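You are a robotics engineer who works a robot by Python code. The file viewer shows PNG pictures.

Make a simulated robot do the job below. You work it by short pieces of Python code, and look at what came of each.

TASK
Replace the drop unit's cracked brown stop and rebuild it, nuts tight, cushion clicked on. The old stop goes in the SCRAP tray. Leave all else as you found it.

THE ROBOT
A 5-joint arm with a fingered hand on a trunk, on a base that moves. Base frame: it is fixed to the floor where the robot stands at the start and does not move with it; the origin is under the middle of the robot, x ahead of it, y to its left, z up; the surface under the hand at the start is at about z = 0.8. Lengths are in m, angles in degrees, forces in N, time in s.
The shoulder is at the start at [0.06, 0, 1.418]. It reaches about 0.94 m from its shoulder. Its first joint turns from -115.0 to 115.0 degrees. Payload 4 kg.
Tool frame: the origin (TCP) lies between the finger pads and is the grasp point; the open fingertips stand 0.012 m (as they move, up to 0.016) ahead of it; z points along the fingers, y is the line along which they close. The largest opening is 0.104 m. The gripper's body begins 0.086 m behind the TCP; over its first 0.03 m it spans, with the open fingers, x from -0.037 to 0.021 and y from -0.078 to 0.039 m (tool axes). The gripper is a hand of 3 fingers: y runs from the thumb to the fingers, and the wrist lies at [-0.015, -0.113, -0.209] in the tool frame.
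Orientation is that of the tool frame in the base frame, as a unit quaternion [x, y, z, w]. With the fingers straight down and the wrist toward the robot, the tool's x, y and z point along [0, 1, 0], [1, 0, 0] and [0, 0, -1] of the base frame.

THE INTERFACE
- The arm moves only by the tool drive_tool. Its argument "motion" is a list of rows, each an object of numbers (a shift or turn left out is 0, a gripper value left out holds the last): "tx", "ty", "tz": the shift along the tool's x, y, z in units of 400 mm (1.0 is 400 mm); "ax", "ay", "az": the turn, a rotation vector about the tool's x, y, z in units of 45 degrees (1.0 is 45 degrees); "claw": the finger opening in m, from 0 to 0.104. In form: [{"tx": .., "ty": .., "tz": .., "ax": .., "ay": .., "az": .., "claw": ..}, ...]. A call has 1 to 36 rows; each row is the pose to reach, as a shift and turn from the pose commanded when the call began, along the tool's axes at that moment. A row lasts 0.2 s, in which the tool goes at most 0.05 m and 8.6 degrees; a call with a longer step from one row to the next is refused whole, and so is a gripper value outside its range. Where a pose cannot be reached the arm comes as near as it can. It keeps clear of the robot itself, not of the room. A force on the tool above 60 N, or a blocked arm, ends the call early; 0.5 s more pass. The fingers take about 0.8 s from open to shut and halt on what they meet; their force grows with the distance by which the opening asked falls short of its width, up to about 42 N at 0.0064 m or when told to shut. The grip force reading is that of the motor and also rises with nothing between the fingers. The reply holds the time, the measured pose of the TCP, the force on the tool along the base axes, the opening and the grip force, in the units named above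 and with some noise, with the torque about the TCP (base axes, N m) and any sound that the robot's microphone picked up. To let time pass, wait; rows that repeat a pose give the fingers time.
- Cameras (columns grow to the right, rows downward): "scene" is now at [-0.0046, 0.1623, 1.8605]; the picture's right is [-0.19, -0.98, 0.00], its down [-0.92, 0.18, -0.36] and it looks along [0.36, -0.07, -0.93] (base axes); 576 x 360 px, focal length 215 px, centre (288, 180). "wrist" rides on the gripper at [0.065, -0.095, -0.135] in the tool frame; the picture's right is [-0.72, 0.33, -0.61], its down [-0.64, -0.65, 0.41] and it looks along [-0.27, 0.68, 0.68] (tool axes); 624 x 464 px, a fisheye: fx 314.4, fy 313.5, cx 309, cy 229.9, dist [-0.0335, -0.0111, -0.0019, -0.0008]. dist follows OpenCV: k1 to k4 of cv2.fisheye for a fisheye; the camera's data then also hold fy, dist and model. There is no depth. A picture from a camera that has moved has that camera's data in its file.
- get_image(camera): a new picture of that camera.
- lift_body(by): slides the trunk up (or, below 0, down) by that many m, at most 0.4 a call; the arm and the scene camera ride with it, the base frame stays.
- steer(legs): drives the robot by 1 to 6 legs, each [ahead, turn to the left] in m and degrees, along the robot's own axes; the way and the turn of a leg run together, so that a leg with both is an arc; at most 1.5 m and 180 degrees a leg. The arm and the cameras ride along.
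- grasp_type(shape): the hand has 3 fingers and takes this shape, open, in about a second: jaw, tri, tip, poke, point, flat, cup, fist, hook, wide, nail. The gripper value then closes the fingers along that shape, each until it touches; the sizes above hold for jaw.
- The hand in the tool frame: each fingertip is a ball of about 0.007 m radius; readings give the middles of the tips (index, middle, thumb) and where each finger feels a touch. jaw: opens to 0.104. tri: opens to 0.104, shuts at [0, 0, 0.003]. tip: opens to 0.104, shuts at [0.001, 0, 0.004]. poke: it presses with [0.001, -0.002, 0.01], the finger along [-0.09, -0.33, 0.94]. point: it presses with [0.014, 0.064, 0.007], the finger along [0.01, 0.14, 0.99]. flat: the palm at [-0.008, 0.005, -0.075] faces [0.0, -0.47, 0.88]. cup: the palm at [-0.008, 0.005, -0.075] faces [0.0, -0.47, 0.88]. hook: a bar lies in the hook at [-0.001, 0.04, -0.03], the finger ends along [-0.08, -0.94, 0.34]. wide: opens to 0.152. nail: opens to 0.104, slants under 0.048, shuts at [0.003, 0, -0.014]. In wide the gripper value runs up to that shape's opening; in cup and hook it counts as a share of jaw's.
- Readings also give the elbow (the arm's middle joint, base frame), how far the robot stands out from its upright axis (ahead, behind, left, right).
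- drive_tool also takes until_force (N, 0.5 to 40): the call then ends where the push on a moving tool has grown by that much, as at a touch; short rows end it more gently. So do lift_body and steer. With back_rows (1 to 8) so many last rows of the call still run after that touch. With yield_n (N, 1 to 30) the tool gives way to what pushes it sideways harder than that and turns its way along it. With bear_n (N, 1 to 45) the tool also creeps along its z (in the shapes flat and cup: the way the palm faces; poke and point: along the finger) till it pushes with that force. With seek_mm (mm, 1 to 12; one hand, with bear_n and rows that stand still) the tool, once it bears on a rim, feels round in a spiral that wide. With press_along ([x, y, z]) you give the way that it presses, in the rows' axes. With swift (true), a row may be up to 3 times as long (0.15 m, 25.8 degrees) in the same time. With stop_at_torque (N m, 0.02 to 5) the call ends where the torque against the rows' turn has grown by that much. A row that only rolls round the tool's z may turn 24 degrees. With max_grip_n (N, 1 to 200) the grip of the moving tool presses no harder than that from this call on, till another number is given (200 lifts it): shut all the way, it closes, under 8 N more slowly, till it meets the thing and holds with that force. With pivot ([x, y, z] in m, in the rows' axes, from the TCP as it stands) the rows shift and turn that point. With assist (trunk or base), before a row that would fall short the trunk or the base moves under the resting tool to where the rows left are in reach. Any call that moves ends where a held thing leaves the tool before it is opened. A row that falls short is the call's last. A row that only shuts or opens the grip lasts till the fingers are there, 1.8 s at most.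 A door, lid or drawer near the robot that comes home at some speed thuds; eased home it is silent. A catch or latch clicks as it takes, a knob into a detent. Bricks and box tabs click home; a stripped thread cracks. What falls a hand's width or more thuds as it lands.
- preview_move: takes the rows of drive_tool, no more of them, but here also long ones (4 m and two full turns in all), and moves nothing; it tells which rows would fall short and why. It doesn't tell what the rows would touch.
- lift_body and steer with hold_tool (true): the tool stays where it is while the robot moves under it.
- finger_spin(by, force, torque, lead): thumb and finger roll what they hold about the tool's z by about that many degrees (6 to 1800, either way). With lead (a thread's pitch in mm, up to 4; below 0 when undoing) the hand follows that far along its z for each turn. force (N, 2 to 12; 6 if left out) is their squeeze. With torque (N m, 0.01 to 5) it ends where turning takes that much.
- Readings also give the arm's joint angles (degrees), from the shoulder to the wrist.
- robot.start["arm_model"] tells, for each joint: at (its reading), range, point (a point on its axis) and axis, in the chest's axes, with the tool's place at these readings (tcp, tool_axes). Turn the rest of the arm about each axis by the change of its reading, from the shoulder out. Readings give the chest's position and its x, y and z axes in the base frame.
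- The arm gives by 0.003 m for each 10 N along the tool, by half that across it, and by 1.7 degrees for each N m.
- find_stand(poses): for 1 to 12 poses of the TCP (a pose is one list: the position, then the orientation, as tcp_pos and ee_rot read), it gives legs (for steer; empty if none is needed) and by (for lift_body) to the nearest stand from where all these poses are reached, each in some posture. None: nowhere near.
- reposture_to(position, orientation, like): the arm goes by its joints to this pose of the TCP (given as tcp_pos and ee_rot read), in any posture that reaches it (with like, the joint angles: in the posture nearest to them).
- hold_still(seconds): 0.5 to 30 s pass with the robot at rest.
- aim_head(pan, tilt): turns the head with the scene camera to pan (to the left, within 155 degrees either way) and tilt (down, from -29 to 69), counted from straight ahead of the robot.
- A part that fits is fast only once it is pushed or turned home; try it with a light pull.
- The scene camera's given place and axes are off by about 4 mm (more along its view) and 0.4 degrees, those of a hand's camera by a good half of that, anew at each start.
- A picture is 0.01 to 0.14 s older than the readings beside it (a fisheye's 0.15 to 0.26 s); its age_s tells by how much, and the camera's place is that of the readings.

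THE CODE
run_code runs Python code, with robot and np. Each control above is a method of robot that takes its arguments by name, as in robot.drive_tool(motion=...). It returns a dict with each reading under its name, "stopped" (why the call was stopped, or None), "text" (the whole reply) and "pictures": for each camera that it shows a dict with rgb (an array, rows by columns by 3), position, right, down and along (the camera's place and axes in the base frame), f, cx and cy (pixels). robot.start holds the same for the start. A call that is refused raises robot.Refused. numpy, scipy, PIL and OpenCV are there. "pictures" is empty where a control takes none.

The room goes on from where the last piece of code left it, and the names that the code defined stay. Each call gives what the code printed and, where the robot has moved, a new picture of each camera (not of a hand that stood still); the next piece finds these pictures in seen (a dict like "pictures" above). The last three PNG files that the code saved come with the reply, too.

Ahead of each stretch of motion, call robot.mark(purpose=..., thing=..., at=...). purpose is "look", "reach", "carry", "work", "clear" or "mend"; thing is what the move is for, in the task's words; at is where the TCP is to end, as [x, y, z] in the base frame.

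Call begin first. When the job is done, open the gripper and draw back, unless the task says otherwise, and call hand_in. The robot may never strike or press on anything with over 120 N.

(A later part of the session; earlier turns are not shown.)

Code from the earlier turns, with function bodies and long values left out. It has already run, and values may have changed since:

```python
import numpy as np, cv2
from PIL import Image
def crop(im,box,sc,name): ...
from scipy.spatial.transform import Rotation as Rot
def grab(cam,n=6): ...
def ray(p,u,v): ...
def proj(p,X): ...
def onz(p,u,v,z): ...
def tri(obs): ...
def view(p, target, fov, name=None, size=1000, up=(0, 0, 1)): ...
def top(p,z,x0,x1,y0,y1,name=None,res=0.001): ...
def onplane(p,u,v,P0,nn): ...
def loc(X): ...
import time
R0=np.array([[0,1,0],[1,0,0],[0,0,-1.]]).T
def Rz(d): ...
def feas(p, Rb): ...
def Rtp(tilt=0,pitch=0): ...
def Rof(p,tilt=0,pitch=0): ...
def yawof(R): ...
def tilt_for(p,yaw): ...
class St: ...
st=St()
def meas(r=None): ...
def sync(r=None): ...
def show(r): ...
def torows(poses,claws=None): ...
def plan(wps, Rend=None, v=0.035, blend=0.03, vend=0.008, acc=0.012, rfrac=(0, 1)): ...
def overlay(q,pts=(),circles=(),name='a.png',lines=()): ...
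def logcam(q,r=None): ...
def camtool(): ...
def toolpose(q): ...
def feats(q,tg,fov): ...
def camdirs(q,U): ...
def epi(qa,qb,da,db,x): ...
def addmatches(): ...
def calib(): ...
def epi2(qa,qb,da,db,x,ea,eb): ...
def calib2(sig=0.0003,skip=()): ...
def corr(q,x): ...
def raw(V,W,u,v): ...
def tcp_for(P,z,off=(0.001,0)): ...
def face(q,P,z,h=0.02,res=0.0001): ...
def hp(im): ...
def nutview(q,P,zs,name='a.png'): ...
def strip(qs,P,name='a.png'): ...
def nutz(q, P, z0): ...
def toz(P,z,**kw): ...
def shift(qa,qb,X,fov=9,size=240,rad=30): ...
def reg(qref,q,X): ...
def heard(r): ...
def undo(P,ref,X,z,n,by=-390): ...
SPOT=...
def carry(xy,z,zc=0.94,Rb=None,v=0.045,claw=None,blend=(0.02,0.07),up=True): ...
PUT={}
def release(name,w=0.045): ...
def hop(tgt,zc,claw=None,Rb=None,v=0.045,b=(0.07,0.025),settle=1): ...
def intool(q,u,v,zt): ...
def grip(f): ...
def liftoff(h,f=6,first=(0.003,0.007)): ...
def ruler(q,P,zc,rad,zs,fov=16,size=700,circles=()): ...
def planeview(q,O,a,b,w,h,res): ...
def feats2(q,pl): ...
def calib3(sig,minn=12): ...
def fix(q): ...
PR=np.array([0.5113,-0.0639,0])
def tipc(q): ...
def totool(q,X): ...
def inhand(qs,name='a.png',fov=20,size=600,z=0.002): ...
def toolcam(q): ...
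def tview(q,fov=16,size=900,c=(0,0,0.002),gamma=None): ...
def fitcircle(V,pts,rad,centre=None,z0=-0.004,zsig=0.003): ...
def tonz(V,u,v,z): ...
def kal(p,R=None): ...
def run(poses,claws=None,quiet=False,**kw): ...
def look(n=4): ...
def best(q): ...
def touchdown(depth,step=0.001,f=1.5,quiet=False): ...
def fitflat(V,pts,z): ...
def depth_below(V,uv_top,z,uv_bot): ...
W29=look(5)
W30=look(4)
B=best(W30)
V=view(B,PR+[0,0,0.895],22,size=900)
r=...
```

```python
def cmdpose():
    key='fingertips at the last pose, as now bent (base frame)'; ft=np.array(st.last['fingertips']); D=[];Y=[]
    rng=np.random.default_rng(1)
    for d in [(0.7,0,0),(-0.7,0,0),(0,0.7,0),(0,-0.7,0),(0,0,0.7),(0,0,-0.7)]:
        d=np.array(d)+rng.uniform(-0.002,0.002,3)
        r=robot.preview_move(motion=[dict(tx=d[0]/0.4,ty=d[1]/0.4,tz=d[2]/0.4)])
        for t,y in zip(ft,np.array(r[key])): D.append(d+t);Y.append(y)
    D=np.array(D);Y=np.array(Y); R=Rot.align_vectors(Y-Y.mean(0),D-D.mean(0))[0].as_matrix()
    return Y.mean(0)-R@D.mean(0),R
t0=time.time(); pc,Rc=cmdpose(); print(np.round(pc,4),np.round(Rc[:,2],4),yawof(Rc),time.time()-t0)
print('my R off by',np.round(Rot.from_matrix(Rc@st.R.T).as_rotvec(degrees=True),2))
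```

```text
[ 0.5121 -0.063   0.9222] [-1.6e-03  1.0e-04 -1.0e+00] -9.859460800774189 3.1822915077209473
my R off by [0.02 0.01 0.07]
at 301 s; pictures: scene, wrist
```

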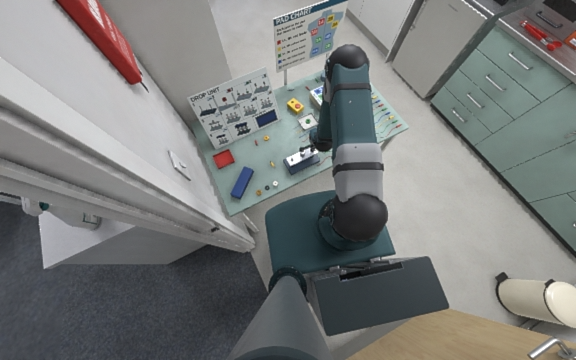

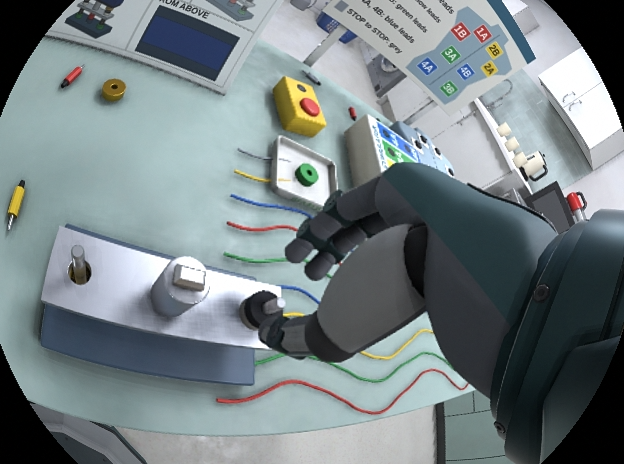

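```python
def kal(p,R=None):
    K=st.P/(st.P+0.65e-3**2); st.p=st.p+K*(p-st.p); st.P=st.P*(1-K)
_run=run
def run(poses,claws=None,quiet=False,**kw):
    moved=max(np.linalg.norm(p-st.p) for p,R in poses); st.P=st.P+(0.005*moved)**2+(0.0003 if moved>0.001 else 0)**2
    return _run(poses,claws,quiet,**kw)
st.p=np.array([0.5145,-0.064,0.9212]); st.R=Rc
def down(p,claw=None,settle=1,v=0.014,**kw):
    p=np.array(p,float); ps=plan([p],v=v,vend=0.005,acc=0.006); ps=ps+[ps[-1]]*settle
    return run(ps,None if claw is None else [claw]*len(ps),**kw)
r=down(tcp_for(PR,0.8913,(0,0.0003)))
W31=look(4)
def tcirc(zs,rad): return [(np.array([0,0,z]),rad) for z in zs]
T=tview(W31,fov=20,size=900,c=(0,0,0.004),gamma=(0.8,200)); overlay(T,circles=tcirc([st.p[2]-0.891],0.012)+tcirc([st.p[2]-0.906],0.003),name='a.png');
```

```text
t 301.9 p [ 0.5083 -0.0619  0.8929] z [-0.003  0.    -1.   ] yaw -9.8 F [-0.7, -0.1, -0.1] T [-0.04, 0.03, 0.0] w 0.0356 g 0.0 stop None
   | fingertips: [[0.0088, 0.0257, 0.0047], [-0.0094, 0.0262, 0.0036], [-0.0008, -0.0268, 0.0035]]
   | joints allow a turn about the tool's z of: [0.0, 0.0]
   err mm [-2.7  1.9  1.6] est [ 0.5099 -0.063   0.892 ]
tool by cam [ 0.5087 -0.0623  0.8937] z [-0.002  0.002 -1.   ] yaw -9.78  est [ 0.5095 -0.0628  0.8925]
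at 302 s; pictures: scene, wrist, a.png
```

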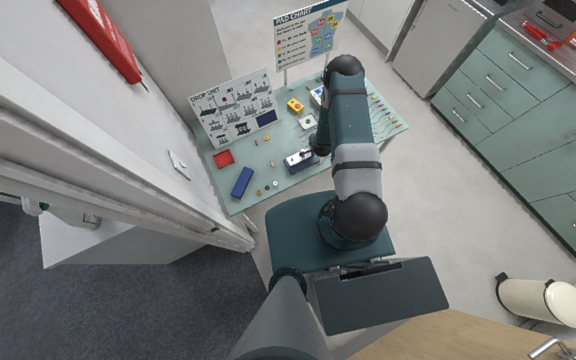

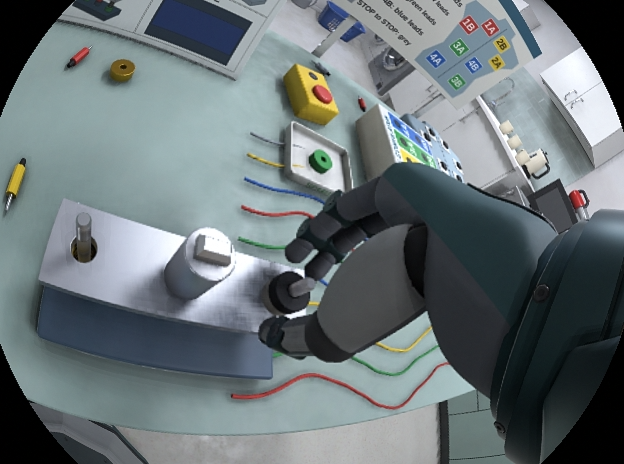

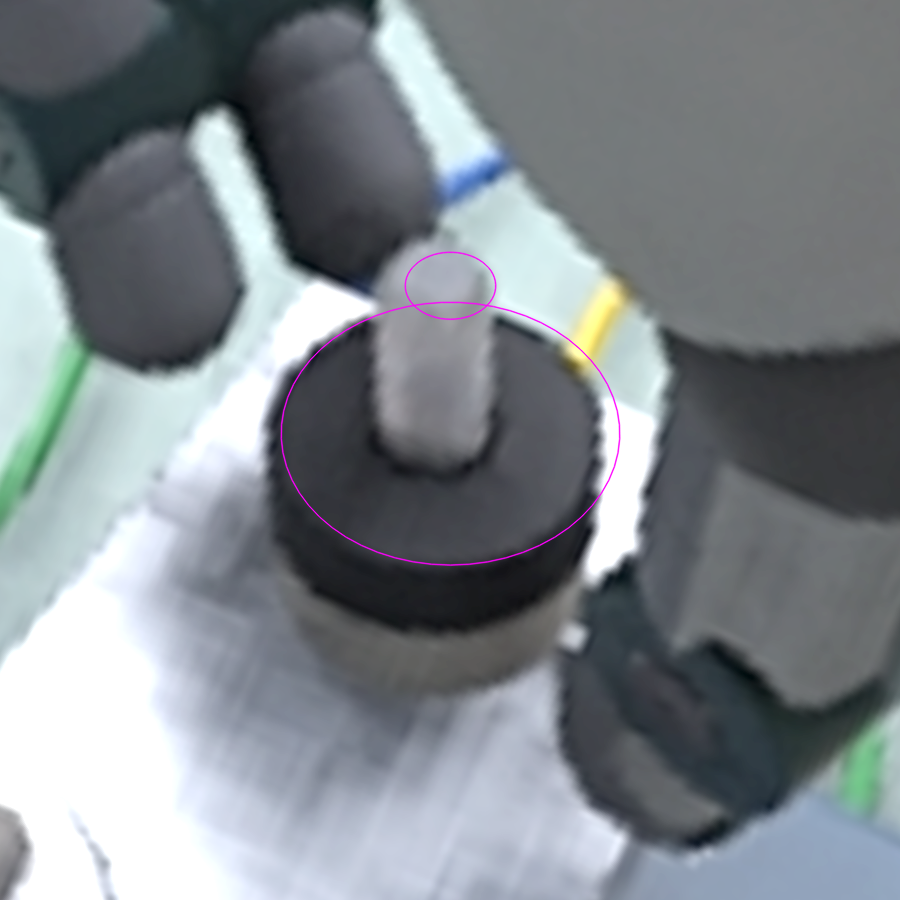

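```python
st.p=np.array([0.5095,-0.0628,0.893])
robot.mark(purpose='carry',thing='right ring',at=[*SPOT['ringR'],0.813])
def gripat(p,f,w=None):
    p=np.array(p,float); R=feas(p,st.R)
    r=run([(p,R)]*3,[w,0.0,0.0],max_grip_n=f); return r
r=gripat(st.p+st.R@np.array([0,0.0014,0.002]),6)
RR=dict(p=st.p.copy(),W=look(3))
p0=st.p.copy()
r=run([(p0+[0,0,d],st.R) for d in (0.003,0.007,0.012,0.017,0.017)],until_force=5)
W32=look(4)
Image.fromarray(np.hstack([tview(q,fov=20,size=750,c=(0,0,0.006),gamma=(0.8,200))['rgb'] for q in (RR['W'],W32)])).save('a.png')
```

```text
t 303.6 p [ 0.5104 -0.0628  0.8895] z [-0.002 -0.001 -1.   ] yaw -9.8 F [0.0, 0.9, 0.7] T [0.02, -0.01, 0.01] w 0.0173 g 5.5 stop None
   | mean force: [-0.18, 0.01, -0.23]
   | fingertips: [[0.0089, 0.015, 0.0029], [-0.0088, 0.0166, 0.0037], [-0.0002, -0.0154, 0.0029]]
   | touch: [[0.0047, 0.0117, 0.005], [-0.0049, 0.0125, 0.0044], [0.0009, -0.0101, 0.0024]]
   | joints allow a turn about the tool's z of: [0.0, 0.0]
   err mm [-0.5  0.2 -1.5] est [ 0.5107 -0.063   0.8905]
tool by cam [ 0.5095 -0.0624  0.8897] z [-0.002 -0.    -1.   ] yaw -9.81  est [ 0.5104 -0.0628  0.8902]
t 304.8 p [ 0.5106 -0.0628  0.9078] z [-0.002 -0.001 -1.   ] yaw -9.8 F [-0.6, 0.4, -1.0] T [0.0, 0.03, 0.0] w 0.0172 g 5.8 stop None
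   | fingertips: [[0.0089, 0.015, 0.0029], [-0.0088, 0.0166, 0.0037], [-0.0002, -0.0154, 0.0029]]
   | touch: [[0.0054, 0.0114, 0.0038], [-0.0054, 0.0125, 0.0038], [0.0004, -0.0098, 0.0029]]
   | joints allow a turn about the tool's z of: [0.0, 0.0]
   err mm [0.2 0.  0.6] est [ 0.5105 -0.0628  0.9074]
tool by cam [ 0.5115 -0.0633  0.9063] z [-0.001  0.    -1.   ] yaw -9.88  est [ 0.5107 -0.0629  0.9071]
at 305 s; pictures: scene, wrist, a.png
```

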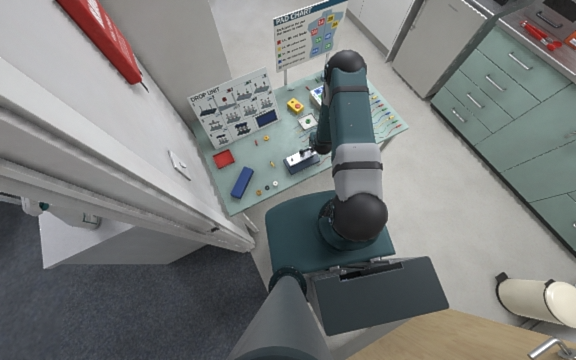

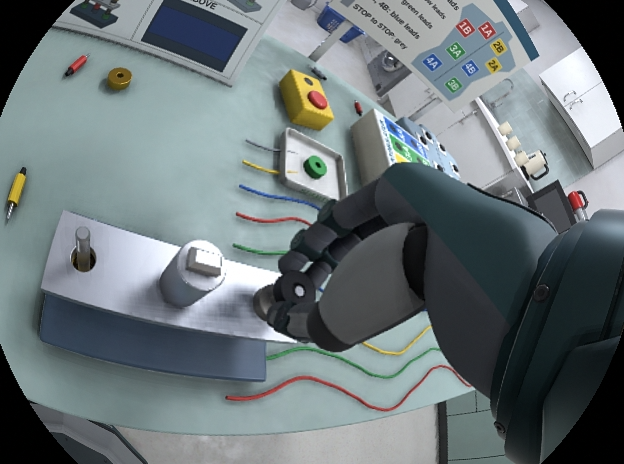

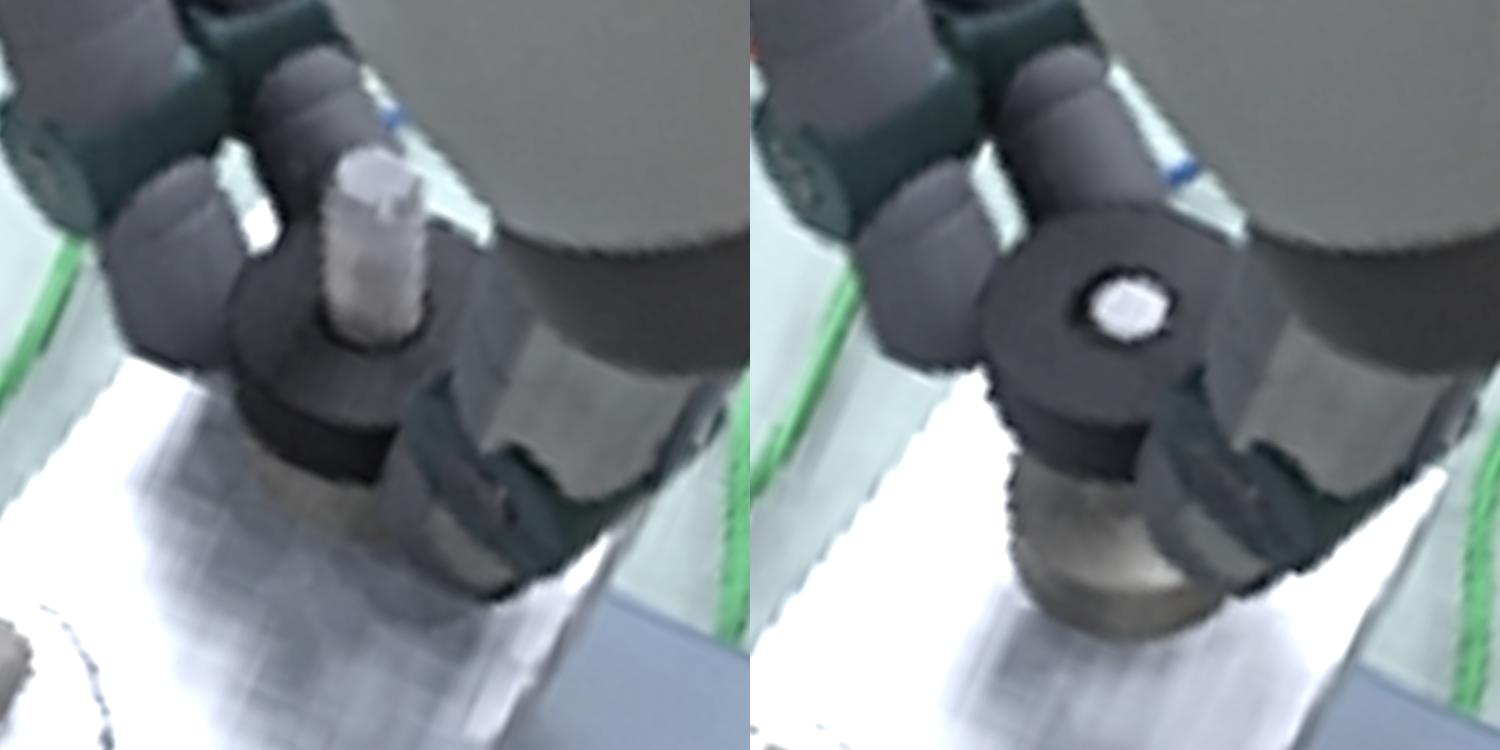

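```python
def letgo(name,w=0.038,rise=0.02):
    robot.mark(purpose='clear',thing=name,at=[float(v) for v in st.p+[0,0,rise]])
    PUT[name]=dict(p=st.p.copy()); w0=st.last['gripper_width']
    ps=[(st.p,st.R)]*2+[(st.p+[0,0,d],st.R) for d in (0.3*rise,0.75*rise,rise,rise)]
    r=run(ps,[min(w,w0+0.012)]+[w]*5); q=look(4); PUT[name]['W']=q; return q
r=hop([*SPOT['ringR'],0.818],0.942,b=(0.02,0.08),settle=0,v=0.04)
r=touchdown(0.009,step=0.0012,f=1.3)
q=letgo('right ring')
V=view(best(q),[*SPOT['ringR'],0.81],30,'a.png',size=800)
```

```text
t 307.6 p [0.6921 0.0845 0.8178] z [-0.006 -0.    -1.   ] yaw 6.3 F [0.2, -0.1, -0.6] T [0.0, 0.01, 0.0] w 0.0172 g 5.9 stop None
   | fingertips: [[0.0089, 0.015, 0.0029], [-0.0088, 0.0166, 0.0037], [-0.0002, -0.0154, 0.0029]]
   | touch: [[0.0047, 0.0116, 0.003], [-0.0062, 0.0125, 0.0044], [0.0, -0.01, 0.0026]]
   | joints allow a turn about the tool's z of: [0.0, 0.0]
   err mm [-2.9 -0.5 -0.2] est [0.6926 0.0846 0.8178]
t 309.3 p [0.6939 0.0846 0.8113] z [-0.003 -0.    -1.   ] yaw 6.2 F [0.0, -0.1, 0.9] T [0.0, 0.01, -0.01] w 0.0172 g 5.7 stop stopped in row 6: the force on the tool changed by as much as was asked; the commanded pose now lies on the row's line, as far along as the tool got
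   | fingertips: [[0.0089, 0.015, 0.0029], [-0.0088, 0.0166, 0.0037], [-0.0002, -0.0154, 0.0029]]
   | touch: [[0.0051, 0.0131, 0.0051], [-0.0057, 0.0129, 0.0032], [0.0001, -0.0103, 0.0035]]
   | joints allow a turn about the tool's z of: [0.0, 0.0]
   | stopped in row 6: the force on the tool changed by as much as was asked; the commanded pose now lies on the row's line, as far along as the tool got
   err mm [1.3 0.  3.1] est [0.6926 0.0846 0.8113]
t 311.7 p [0.6933 0.0856 0.8331] z [-0.003 -0.    -1.   ] yaw 6.3 F [-0.2, -0.7, -0.1] T [0.02, 0.02, -0.04] w 0.0362 g 0.1 stop None
   | fingertips: [[0.0091, 0.0266, 0.0048], [-0.009, 0.0257, 0.0036], [-0.0009, -0.0273, 0.0033]]
   | joints allow a turn about the tool's z of: [0.0, 0.0]
   err mm [0.7 1.  1.8] est [0.693  0.0852 0.8329]
tool by cam [0.6932 0.0852 0.8329] z [-0.004 -0.002 -1.   ] yaw 6.38  est [0.6931 0.0852 0.8329]
at 312 s; pictures: scene, wrist, a.png
```

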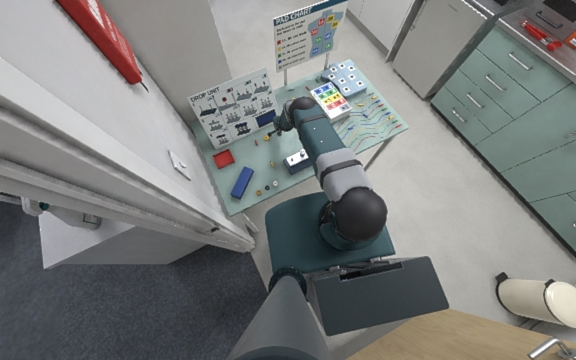

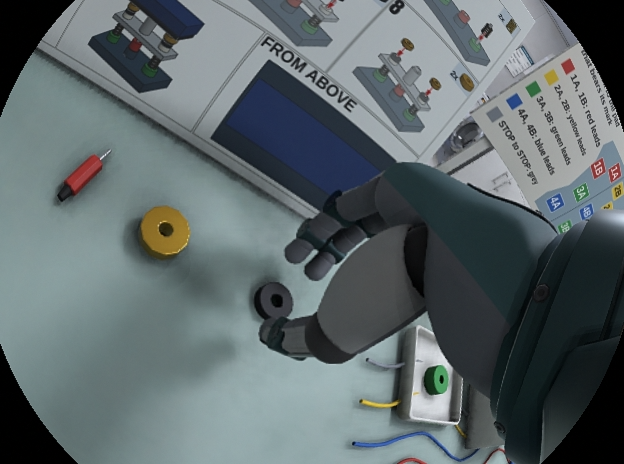

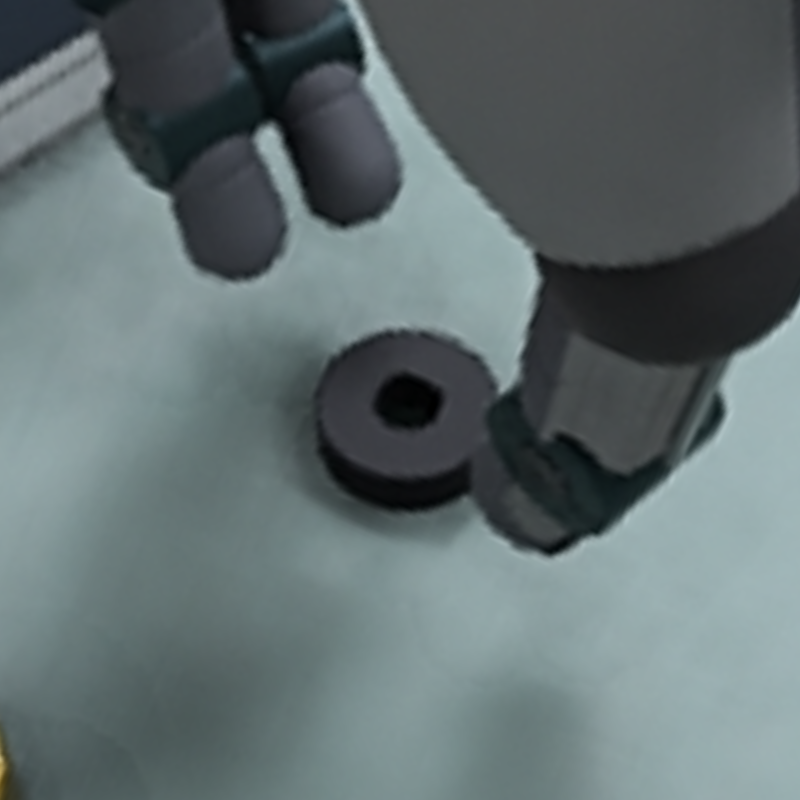

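```python
PUT['right ring']['X']=onz(V,408,402,0.808); print(PUT['right ring']['X'])
robot.mark(purpose='reach',thing='right bush',at=[*PR[:2],0.886])
r=hop(tcp_for(PR,0.894,(0,0.0003)),0.95,claw=0.036,Rb=R0,b=(0.07,0.02),settle=2,v=0.04)
W33=look(4)
T=tview(W33,fov=20,size=900,c=(0,0,0.004),gamma=(0.8,200)); overlay(T,circles=tcirc([st.p[2]-0.8825],0.0118)+tcirc([st.p[2]-0.906],0.003),name='a.png');
```

```text
[0.69547395 0.08353479 0.808     ]
t 314.8 p [ 0.5126 -0.066   0.8941] z [ 0.001 -0.002 -1.   ] yaw -10.0 F [-0.5, -0.8, 0.2] T [0.0, 0.02, 0.02] w 0.0356 g 0.1 stop None
   | mean force: [-0.16, 0.22, -0.24]
   | fingertips: [[0.0086, 0.0246, 0.0041], [-0.0091, 0.0246, 0.0046], [0.0005, -0.0259, 0.0024]]
   | joints allow a turn about the tool's z of: [0.0, 0.0]
   err mm [ 1.6 -2.2  0.1] est [ 0.5123 -0.0656  0.8941]
tool by cam [ 0.5134 -0.0653  0.8926] z [ 0.001 -0.002 -1.   ] yaw -10.04  est [ 0.5128 -0.0655  0.8934]
at 315 s; pictures: scene, wrist, a.png
```

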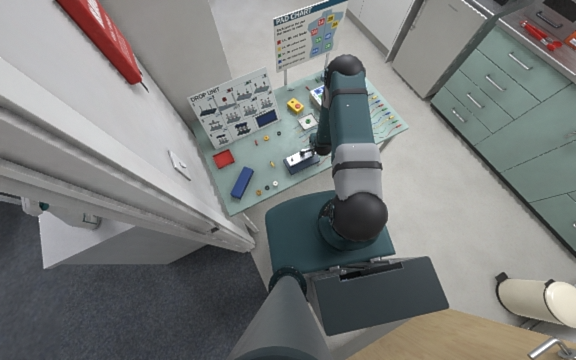

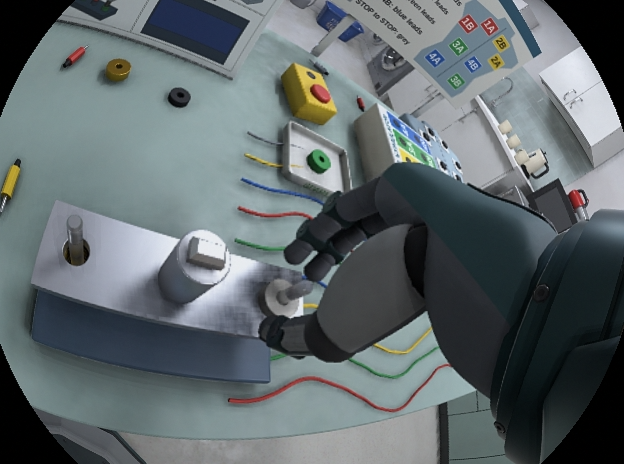

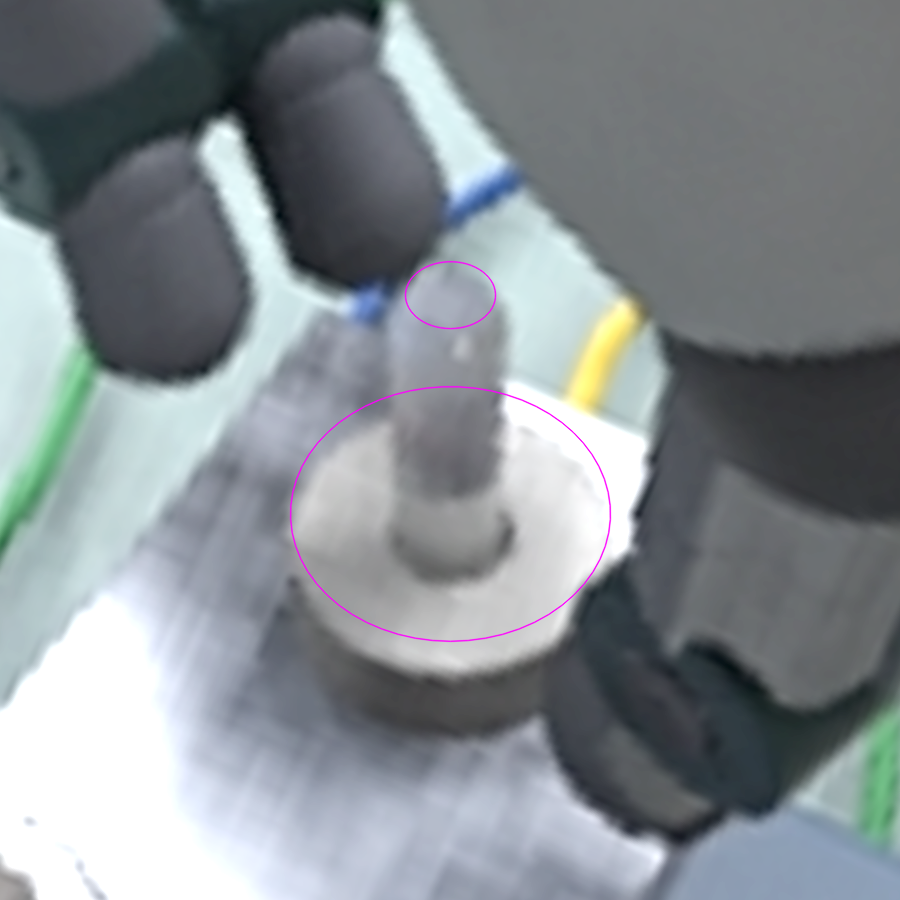

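```python
pt=tcp_for(PR,0.889,(0,0.0003))
ps=[(st.p+(pt-st.p)*[0.8,0.8,0.5],Rof(pt))]+[(pt-[0,0,0.001*i],Rof(pt)) for i in range(8)]
r=run(ps,until_force=1.5)
robot.mark(purpose='carry',thing='right bush',at=[*SPOT['bushR'],0.82])
r=run([(st.p,st.R)]*2,[0.0,0.0],max_grip_n=6)
BR=dict(p=st.p.copy(),W=look(3))
p0=st.p.copy()
r=run([(p0+[0,0,d],st.R) for d in (0.003,0.007,0.012,0.017,0.022,0.027,0.027)],until_force=5)
W34=look(4)
Image.fromarray(np.hstack([tview(q,fov=20,size=750,c=(0,0,0.006),gamma=(0.8,230))['rgb'] for q in (BR['W'],W34)])).save('a.png')
```

```text
t 316.9 p [ 0.5103 -0.0645  0.8851] z [ 0.003 -0.    -1.   ] yaw -10.0 F [-1.1, 0.7, 0.1] T [-0.02, -0.01, 0.03] w 0.0364 g 0.1 stop stopped in row 8: the force on the tool changed by as much as was asked; the commanded pose now lies on the row's line, as far along as the tool got
   | fingertips: [[0.0086, 0.0246, 0.0041], [-0.0091, 0.0246, 0.0046], [0.0005, -0.0259, 0.0024]]
   | touch: [-, [-0.0131, 0.0228, 0.0123], -]
   | joints allow a turn about the tool's z of: [0.0, 0.0]
   | stopped in row 8: the force on the tool changed by as much as was asked; the commanded pose now lies on the row's line, as far along as the tool got
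   err mm [-0.7 -0.7  3.1] est [ 0.511  -0.0638  0.8851]
t 318.0 p [ 0.5105 -0.0646  0.8855] z [ 0.003 -0.    -1.   ] yaw -10.0 F [1.6, -0.8, 0.5] T [-0.02, -0.06, -0.01] w 0.0286 g 4.7 stop None
   | mean force: [0.66, -0.15, 0.88]
   | fingertips: [[0.0084, 0.0229, 0.0038], [-0.0096, 0.0167, 0.0036], [-0.0001, -0.023, 0.0033]]
   | touch: [-, [-0.0062, 0.0119, 0.0057], -]
   | joints allow a turn about the tool's z of: [0.0, 0.0]
   err mm [-0.5 -0.8  0.4] est [ 0.511  -0.0638  0.8851]
tool by cam [ 0.5102 -0.0631  0.8853] z [ 0.002 -0.    -1.   ] yaw -9.93  est [ 0.5107 -0.0635  0.8853]
t 319.2 p [ 0.5082 -0.0625  0.8929] z [ 0.003 -0.    -1.   ] yaw -10.0 F [0.6, 0.0, 2.5] T [-0.05, -0.07, 0.04] w 0.0195 g 3.7 stop stopped in row 4: the held thing left the tool; the commanded pose is now the measured one
   | fingertips: [[0.0078, 0.0182, 0.0034], [-0.0093, 0.0117, 0.0025], [0.0013, -0.0146, 0.0022]]
   | touch: [-, [-0.0098, 0.0086, 0.0096], -]
   | joints allow a turn about the tool's z of: [0.0, 0.0]
   | stopped in row 4: the held thing left the tool; the commanded pose is now the measured one
   err mm [ -2.5   1.  -19.4] est [ 0.5082 -0.0625  0.8929]
tool by cam [ 0.5088 -0.0637  0.8931] z [ 0.003 -0.001 -1.   ] yaw -9.91  est [ 0.5085 -0.0631  0.893 ]
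at 320 s; pictures: scene, wrist, a.png
```

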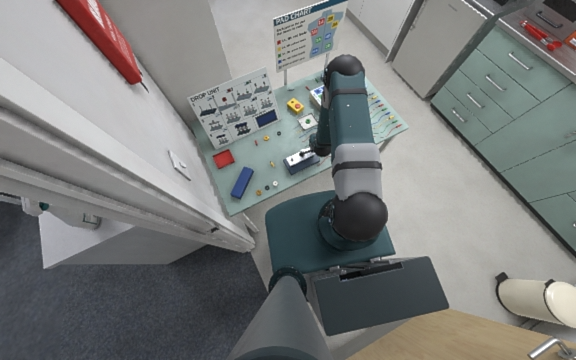

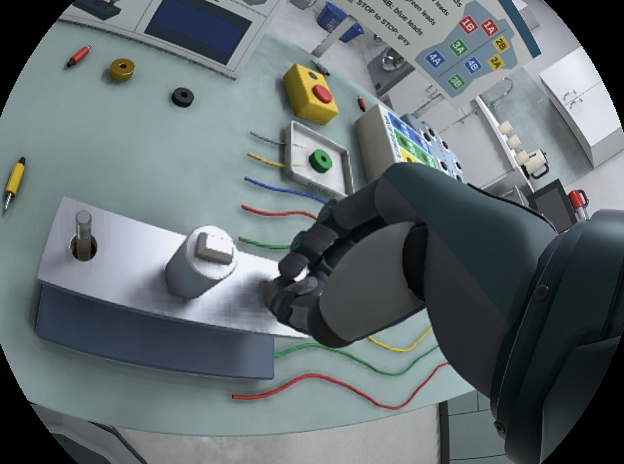

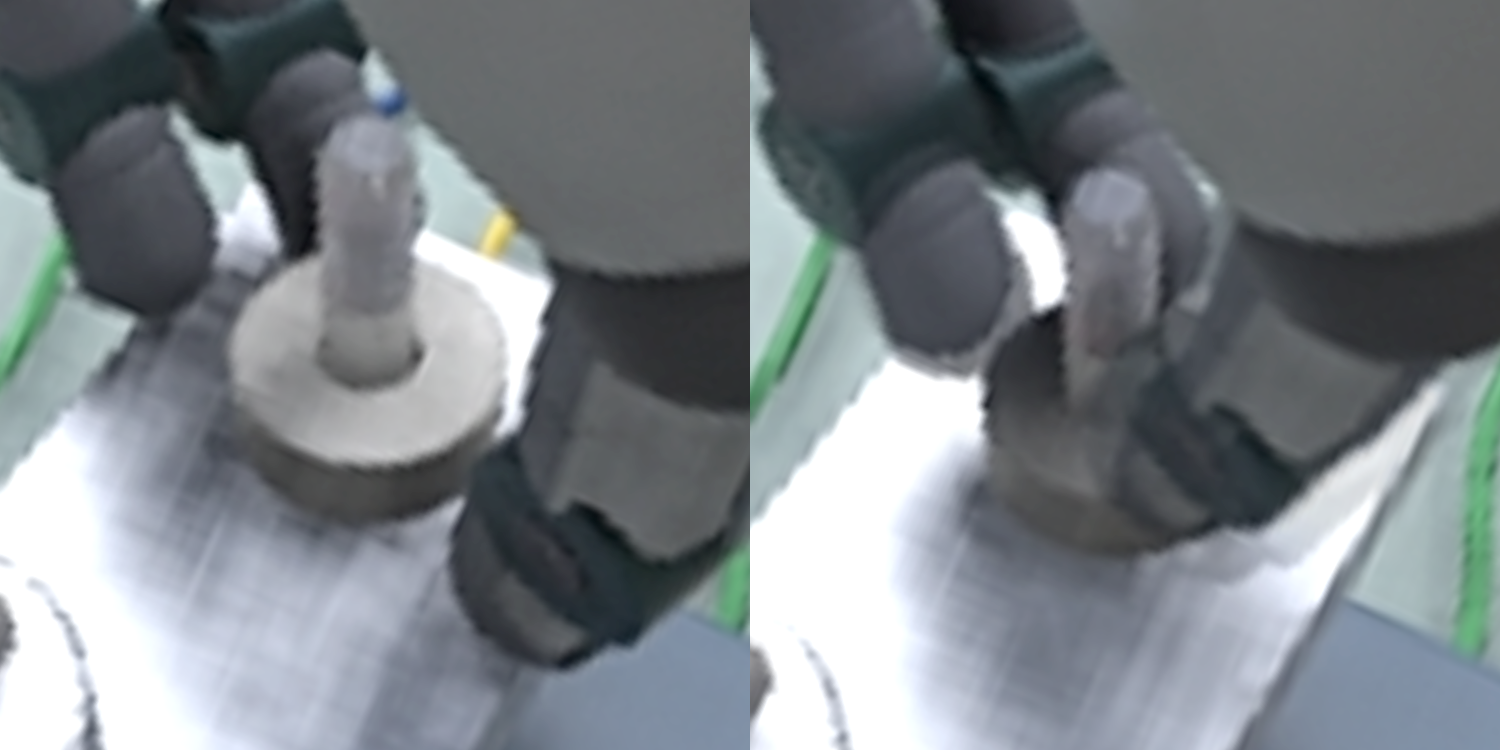

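```python
robot.mark(purpose='mend',thing='right bush',at=[*PR[:2],0.886])
def ntouch(r):
    l=[x for x in r['text'].split('\n') if x.startswith('touch')]
    return 0 if not l else l[0].count('[')-1
def close(f,n=3,tries=4):
    for i in range(tries):
        r=run([(st.p,st.R)]*(1 if i==0 else 2),[0.0]*2,quiet=True,max_grip_n=f)
        if ntouch(r)>=n and r['grasp_force']>0.7*f: break
    show(r); return r
pt=tcp_for(PR,0.8859,(0,0.0003)); R=Rof(pt)
r=run([(st.p,st.R),(pt+[0,0,0.004],R),(pt+[0,0,0.001],R),(pt,R),(pt,R)],[0.034]*5)
r=close(6)
BR=dict(p=st.p.copy(),W=look(3))
Image.fromarray(tview(BR['W'],fov=20,size=750,c=(0,0,0.006),gamma=(0.8,230))['rgb']).save('a.png')
```

```text
t 322.0 p [ 0.5106 -0.0631  0.8852] z [ 0.003 -0.    -1.   ] yaw -10.0 F [-0.1, -0.3, 2.3] T [0.01, 0.02, -0.03] w 0.0345 g 0.0 stop None
   | fingertips: [[0.009, 0.0239, 0.0038], [-0.0088, 0.0238, 0.0044], [0.0002, -0.0248, 0.0033]]
   | touch: [-, [-0.0128, 0.0219, 0.0118], [0.004, -0.0286, 0.0124]]
   | joints allow a turn about the tool's z of: [0.0, 0.0]
   err mm [-0.4  0.7 -0.7] est [ 0.5108 -0.0635  0.8856]
t 323.5 p [ 0.5102 -0.063   0.8851] z [ 0.  0. -1.] yaw -10.0 F [-0.8, 0.1, 1.7] T [0.03, 0.04, 0.04] w 0.0207 g 6.1 stop None
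   | mean force: [-0.43, 0.04, 3.61]
   | fingertips: [[0.0076, 0.0164, 0.0033], [-0.0081, 0.0151, 0.0039], [0.0004, -0.0177, 0.0029]]
   | touch: [[0.0068, 0.0099, 0.0031], [-0.0077, 0.011, 0.0056], [0.0012, -0.0145, 0.0066]]
   | joints allow a turn about the tool's z of: [0.0, 0.0]
tool by cam [ 0.5108 -0.0621  0.8857] z [ 0.001  0.001 -1.   ] yaw -9.88  est [ 0.5108 -0.0631  0.8856]
at 324 s; pictures: scene, wrist, a.png
```

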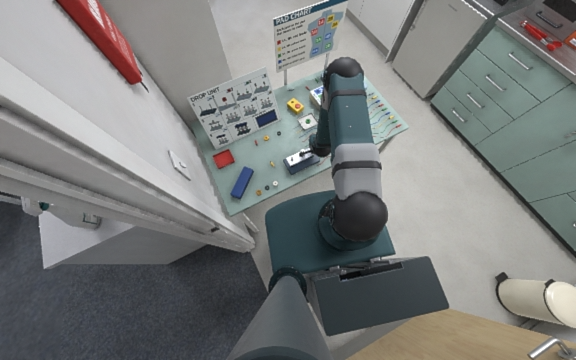

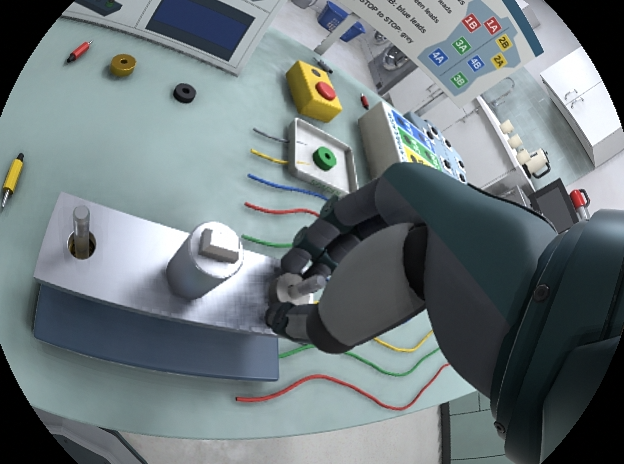

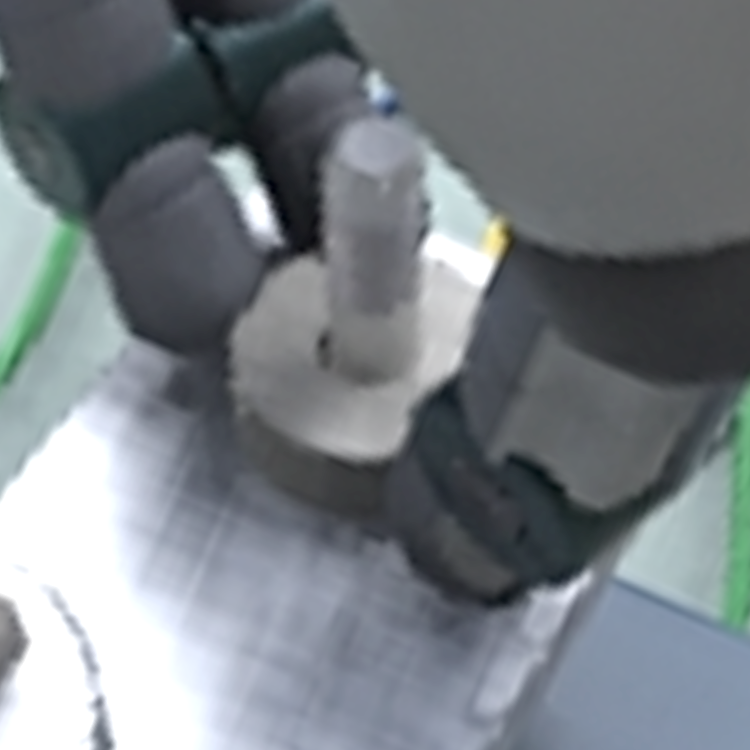

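```python
robot.mark(purpose='carry',thing='right bush',at=[*SPOT['bushR'],0.82])
p0=st.p.copy()
r=run([(p0+[0,0,d],st.R) for d in (0.001,0.002,0.004,0.008,0.013,0.018,0.023,0.028,0.028)],until_force=8)
W34=look(4)
Image.fromarray(np.hstack([tview(q,fov=20,size=750,c=(0,0,0.006),gamma=(0.8,230))['rgb'] for q in (BR['W'],W34)])).save('a.png')
```

```text
t 325.5 p [ 0.5111 -0.0636  0.9136] z [ 0.  0. -1.] yaw -10.0 F [-0.3, 0.9, -0.2] T [-0.01, 0.03, -0.01] w 0.0193 g 3.2 stop None
   | fingertips: [[0.0076, 0.0164, 0.0033], [-0.0092, 0.0152, 0.0042], [-0.0003, -0.0184, 0.0029]]
   | touch: [-, [-0.0065, 0.0106, 0.0036], [-0.0004, -0.0101, 0.0029]]
   | joints allow a turn about the tool's z of: [0.0, 0.0]
   err mm [ 0.3 -0.5 -0. ] est [ 0.5109 -0.0633  0.9136]
tool by cam [ 0.51   -0.0636  0.9125] z [ 0.001 -0.001 -1.   ] yaw -9.83  est [ 0.5107 -0.0634  0.9133]
at 326 s; pictures: scene, wrist, a.png
```

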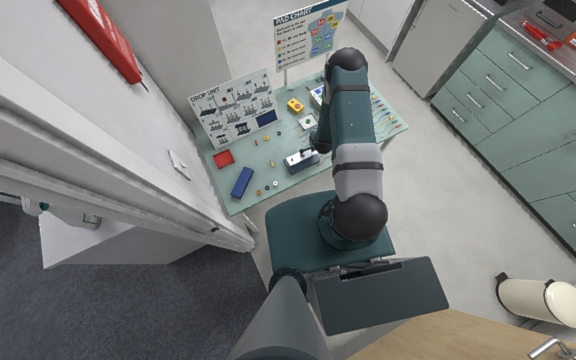

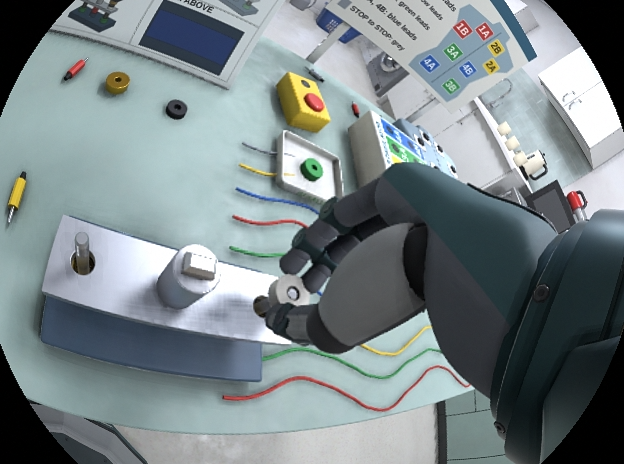

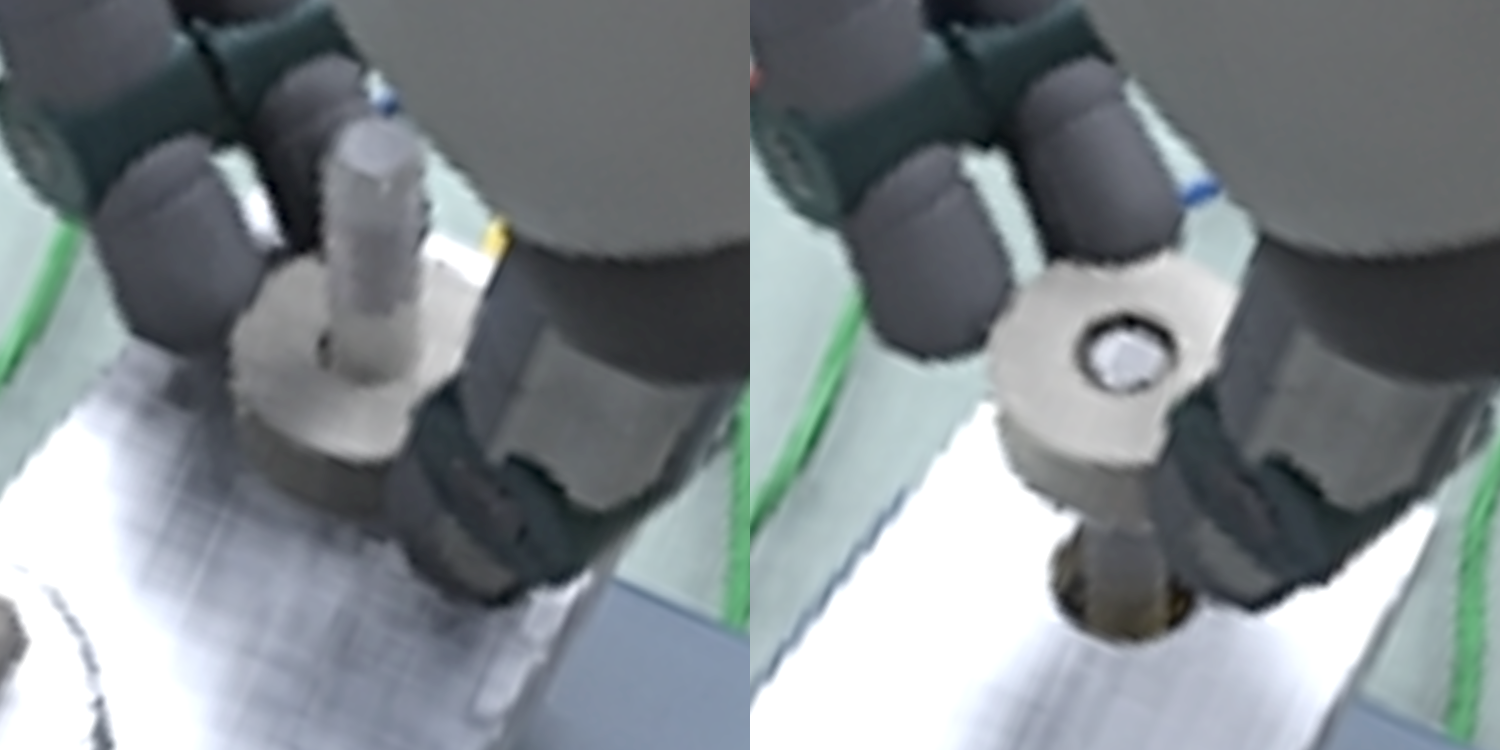

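```python
r=run([(st.p,st.R)]*3,[0.0]*3,max_grip_n=8)
W35=look(4)
Image.fromarray(np.hstack([tview(q,fov=20,size=750,c=(0,0,0.006),gamma=(0.8,230))['rgb'] for q in (W34,W35)])).save('a.png')
```

```text
t 326.2 p [ 0.511  -0.0635  0.9133] z [ 0.  0. -1.] yaw -10.0 F [0.4, 0.0, 0.2] T [-0.02, 0.02, 0.0] w 0.0193 g 3.5 stop None
   | mean force: [0.01, -0.2, -0.06]
   | fingertips: [[0.0076, 0.0164, 0.0033], [-0.0092, 0.0152, 0.0042], [-0.0003, -0.0184, 0.0029]]
   | touch: [-, [-0.0062, 0.0097, 0.0041], [-0.0002, -0.0114, 0.0034]]
   | joints allow a turn about the tool's z of: [0.0, 0.0]
   err mm [ 0.3 -0.1 -0. ] est [ 0.5107 -0.0634  0.9133]
tool by cam [ 0.5099 -0.0636  0.9123] z [ 0.    -0.001 -1.   ] yaw -9.84  est [ 0.5107 -0.0634  0.9133]
at 326 s; pictures: scene, wrist, a.png
```

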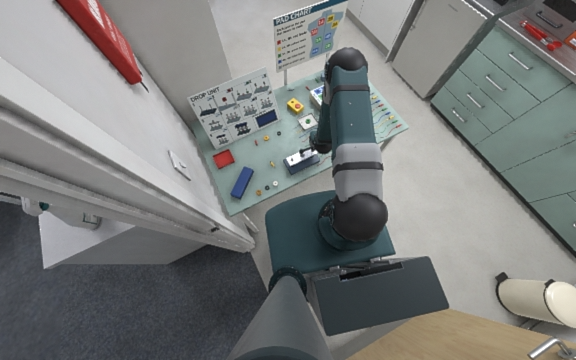

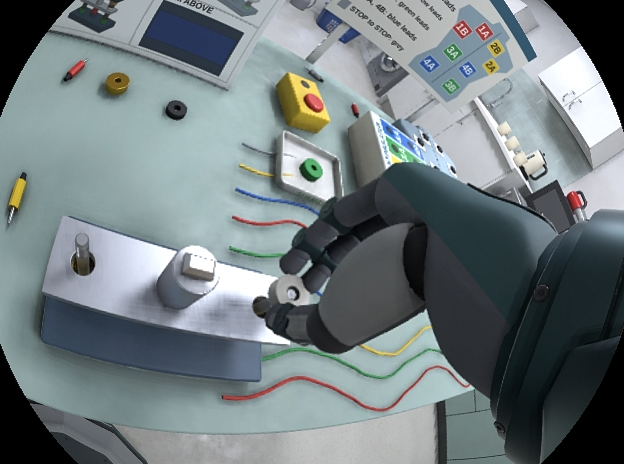

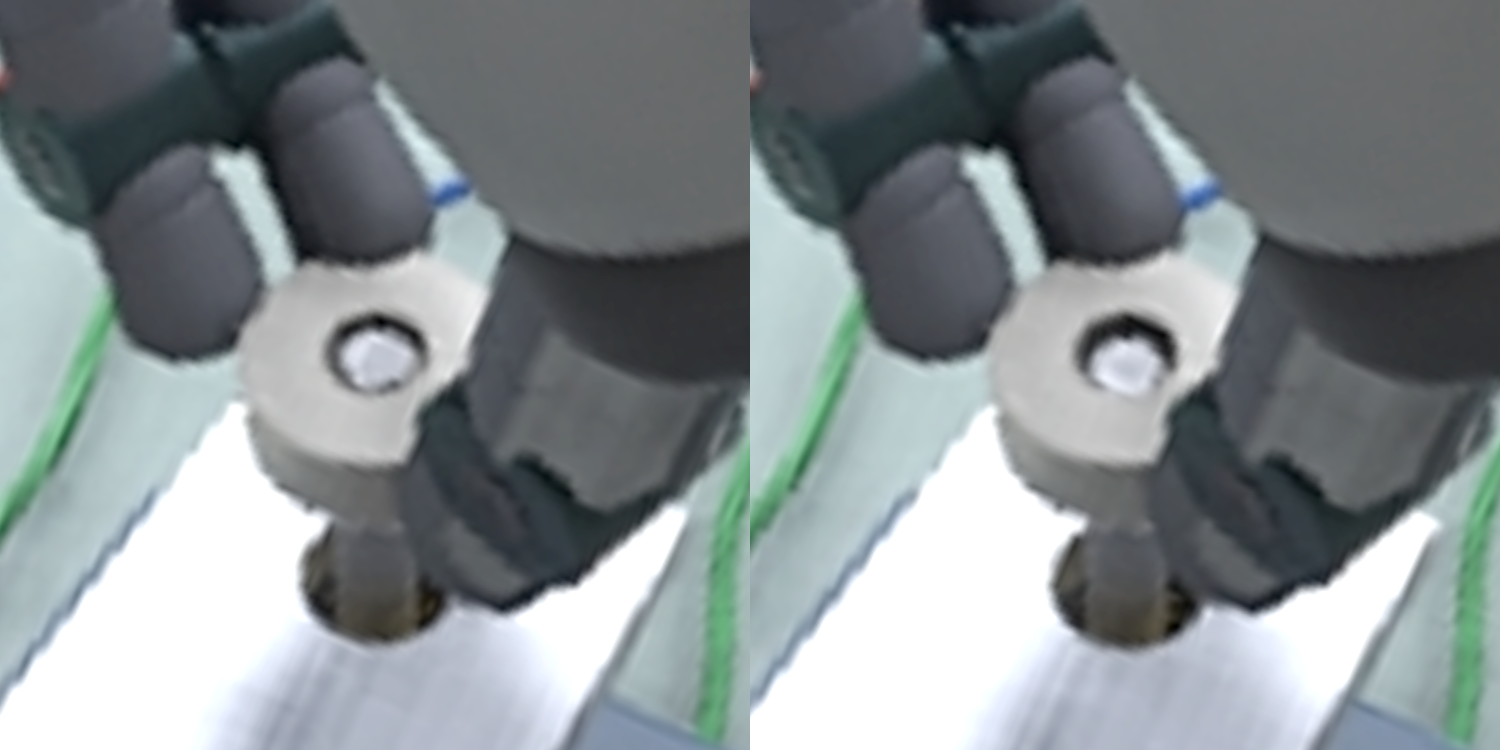

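```python
p0=st.p.copy()
r=run([(p0+[0,0,d],st.R) for d in (0.004,0.010,0.016,0.021,0.024)],until_force=6)
assert not r['stopped'] and r['grasp_force']>2
r=hop([*SPOT['bushR'],0.828],st.p[2],b=(0,0.06),settle=0,v=0.03)
assert not r['stopped']
r=touchdown(0.013,step=0.0012,f=1.2)
q=letgo('right bush')
V=view(best(q),[*SPOT['bushR'],0.815],30,'a.png',size=800)
```

```text
t 327.7 p [ 0.5126 -0.063   0.9378] z [ 0.  0. -1.] yaw -10.0 F [0.6, 0.2, -0.7] T [-0.03, 0.0, 0.0] w 0.0186 g 3.8 stop None
   | fingertips: [[0.0076, 0.0164, 0.0033], [-0.0092, 0.0152, 0.0042], [-0.0003, -0.0184, 0.0029]]
   | touch: [-, [-0.0058, 0.0101, 0.004], [0.0001, -0.0111, 0.0031]]
   | joints allow a turn about the tool's z of: [0.0, 0.0]
   err mm [1.9 0.4 0.5] est [ 0.5114 -0.0632  0.9375]
t 330.3 p [0.6435 0.0299 0.8278] z [-0.006 -0.    -1.   ] yaw 1.5 F [-0.1, -0.3, 0.9] T [0.01, -0.02, -0.08] w 0.0185 g 5.8 stop None
   | fingertips: [[0.0084, 0.0162, 0.0037], [-0.0089, 0.0141, 0.0048], [-0.0003, -0.017, 0.0024]]
   | touch: [[0.0067, 0.0104, 0.0032], [-0.0062, 0.0095, 0.0036], [0.0014, -0.0122, 0.0032]]
   | joints allow a turn about the tool's z of: [0.0, 0.0]
   err mm [-1.5 -0.1 -0.2] est [0.6438 0.0299 0.8278]
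t 332.6 p [0.6452 0.0303 0.8189] z [-0.003 -0.    -1.   ] yaw 1.5 F [0.8, 0.9, 1.0] T [0.0, 0.01, -0.01] w 0.0179 g 5.7 stop stopped in row 9: the force on the tool changed by as much as was asked; the commanded pose now lies on the row's line, as far along as the tool got
   | fingertips: [[0.0084, 0.0154, 0.0028], [-0.0089, 0.0141, 0.0048], [-0.0003, -0.017, 0.0024]]
   | touch: [[0.0074, 0.0091, 0.0034], [-0.0063, 0.0092, 0.0038], [0.0017, -0.012, 0.0025]]
   | joints allow a turn about the tool's z of: [0.0, 0.0]
   | stopped in row 9: the force on the tool changed by as much as was asked; the commanded pose now lies on the row's line, as far along as the tool got
   err mm [1.4 0.4 4.3] est [0.6438 0.0299 0.8189]
t 334.9 p [0.6447 0.0307 0.8387] z [-0.003 -0.    -1.   ] yaw 1.5 F [0.4, 0.6, 0.4] T [-0.01, 0.02, -0.03] w 0.0377 g 0.0 stop None
   | fingertips: [[0.009, 0.0261, 0.0037], [-0.0092, 0.0257, 0.004], [0.0004, -0.0269, 0.0026]]
   | joints allow a turn about the tool's z of: [0.0, 0.0]
   err mm [ 0.9  0.8 -0.2] est [0.6443 0.0304 0.8387]
tool by cam [0.6439 0.0312 0.8384] z [-0.004 -0.001 -1.   ] yaw 1.46  est [0.6442 0.0307 0.8386]
at 335 s; pictures: scene, wrist, a.png
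```

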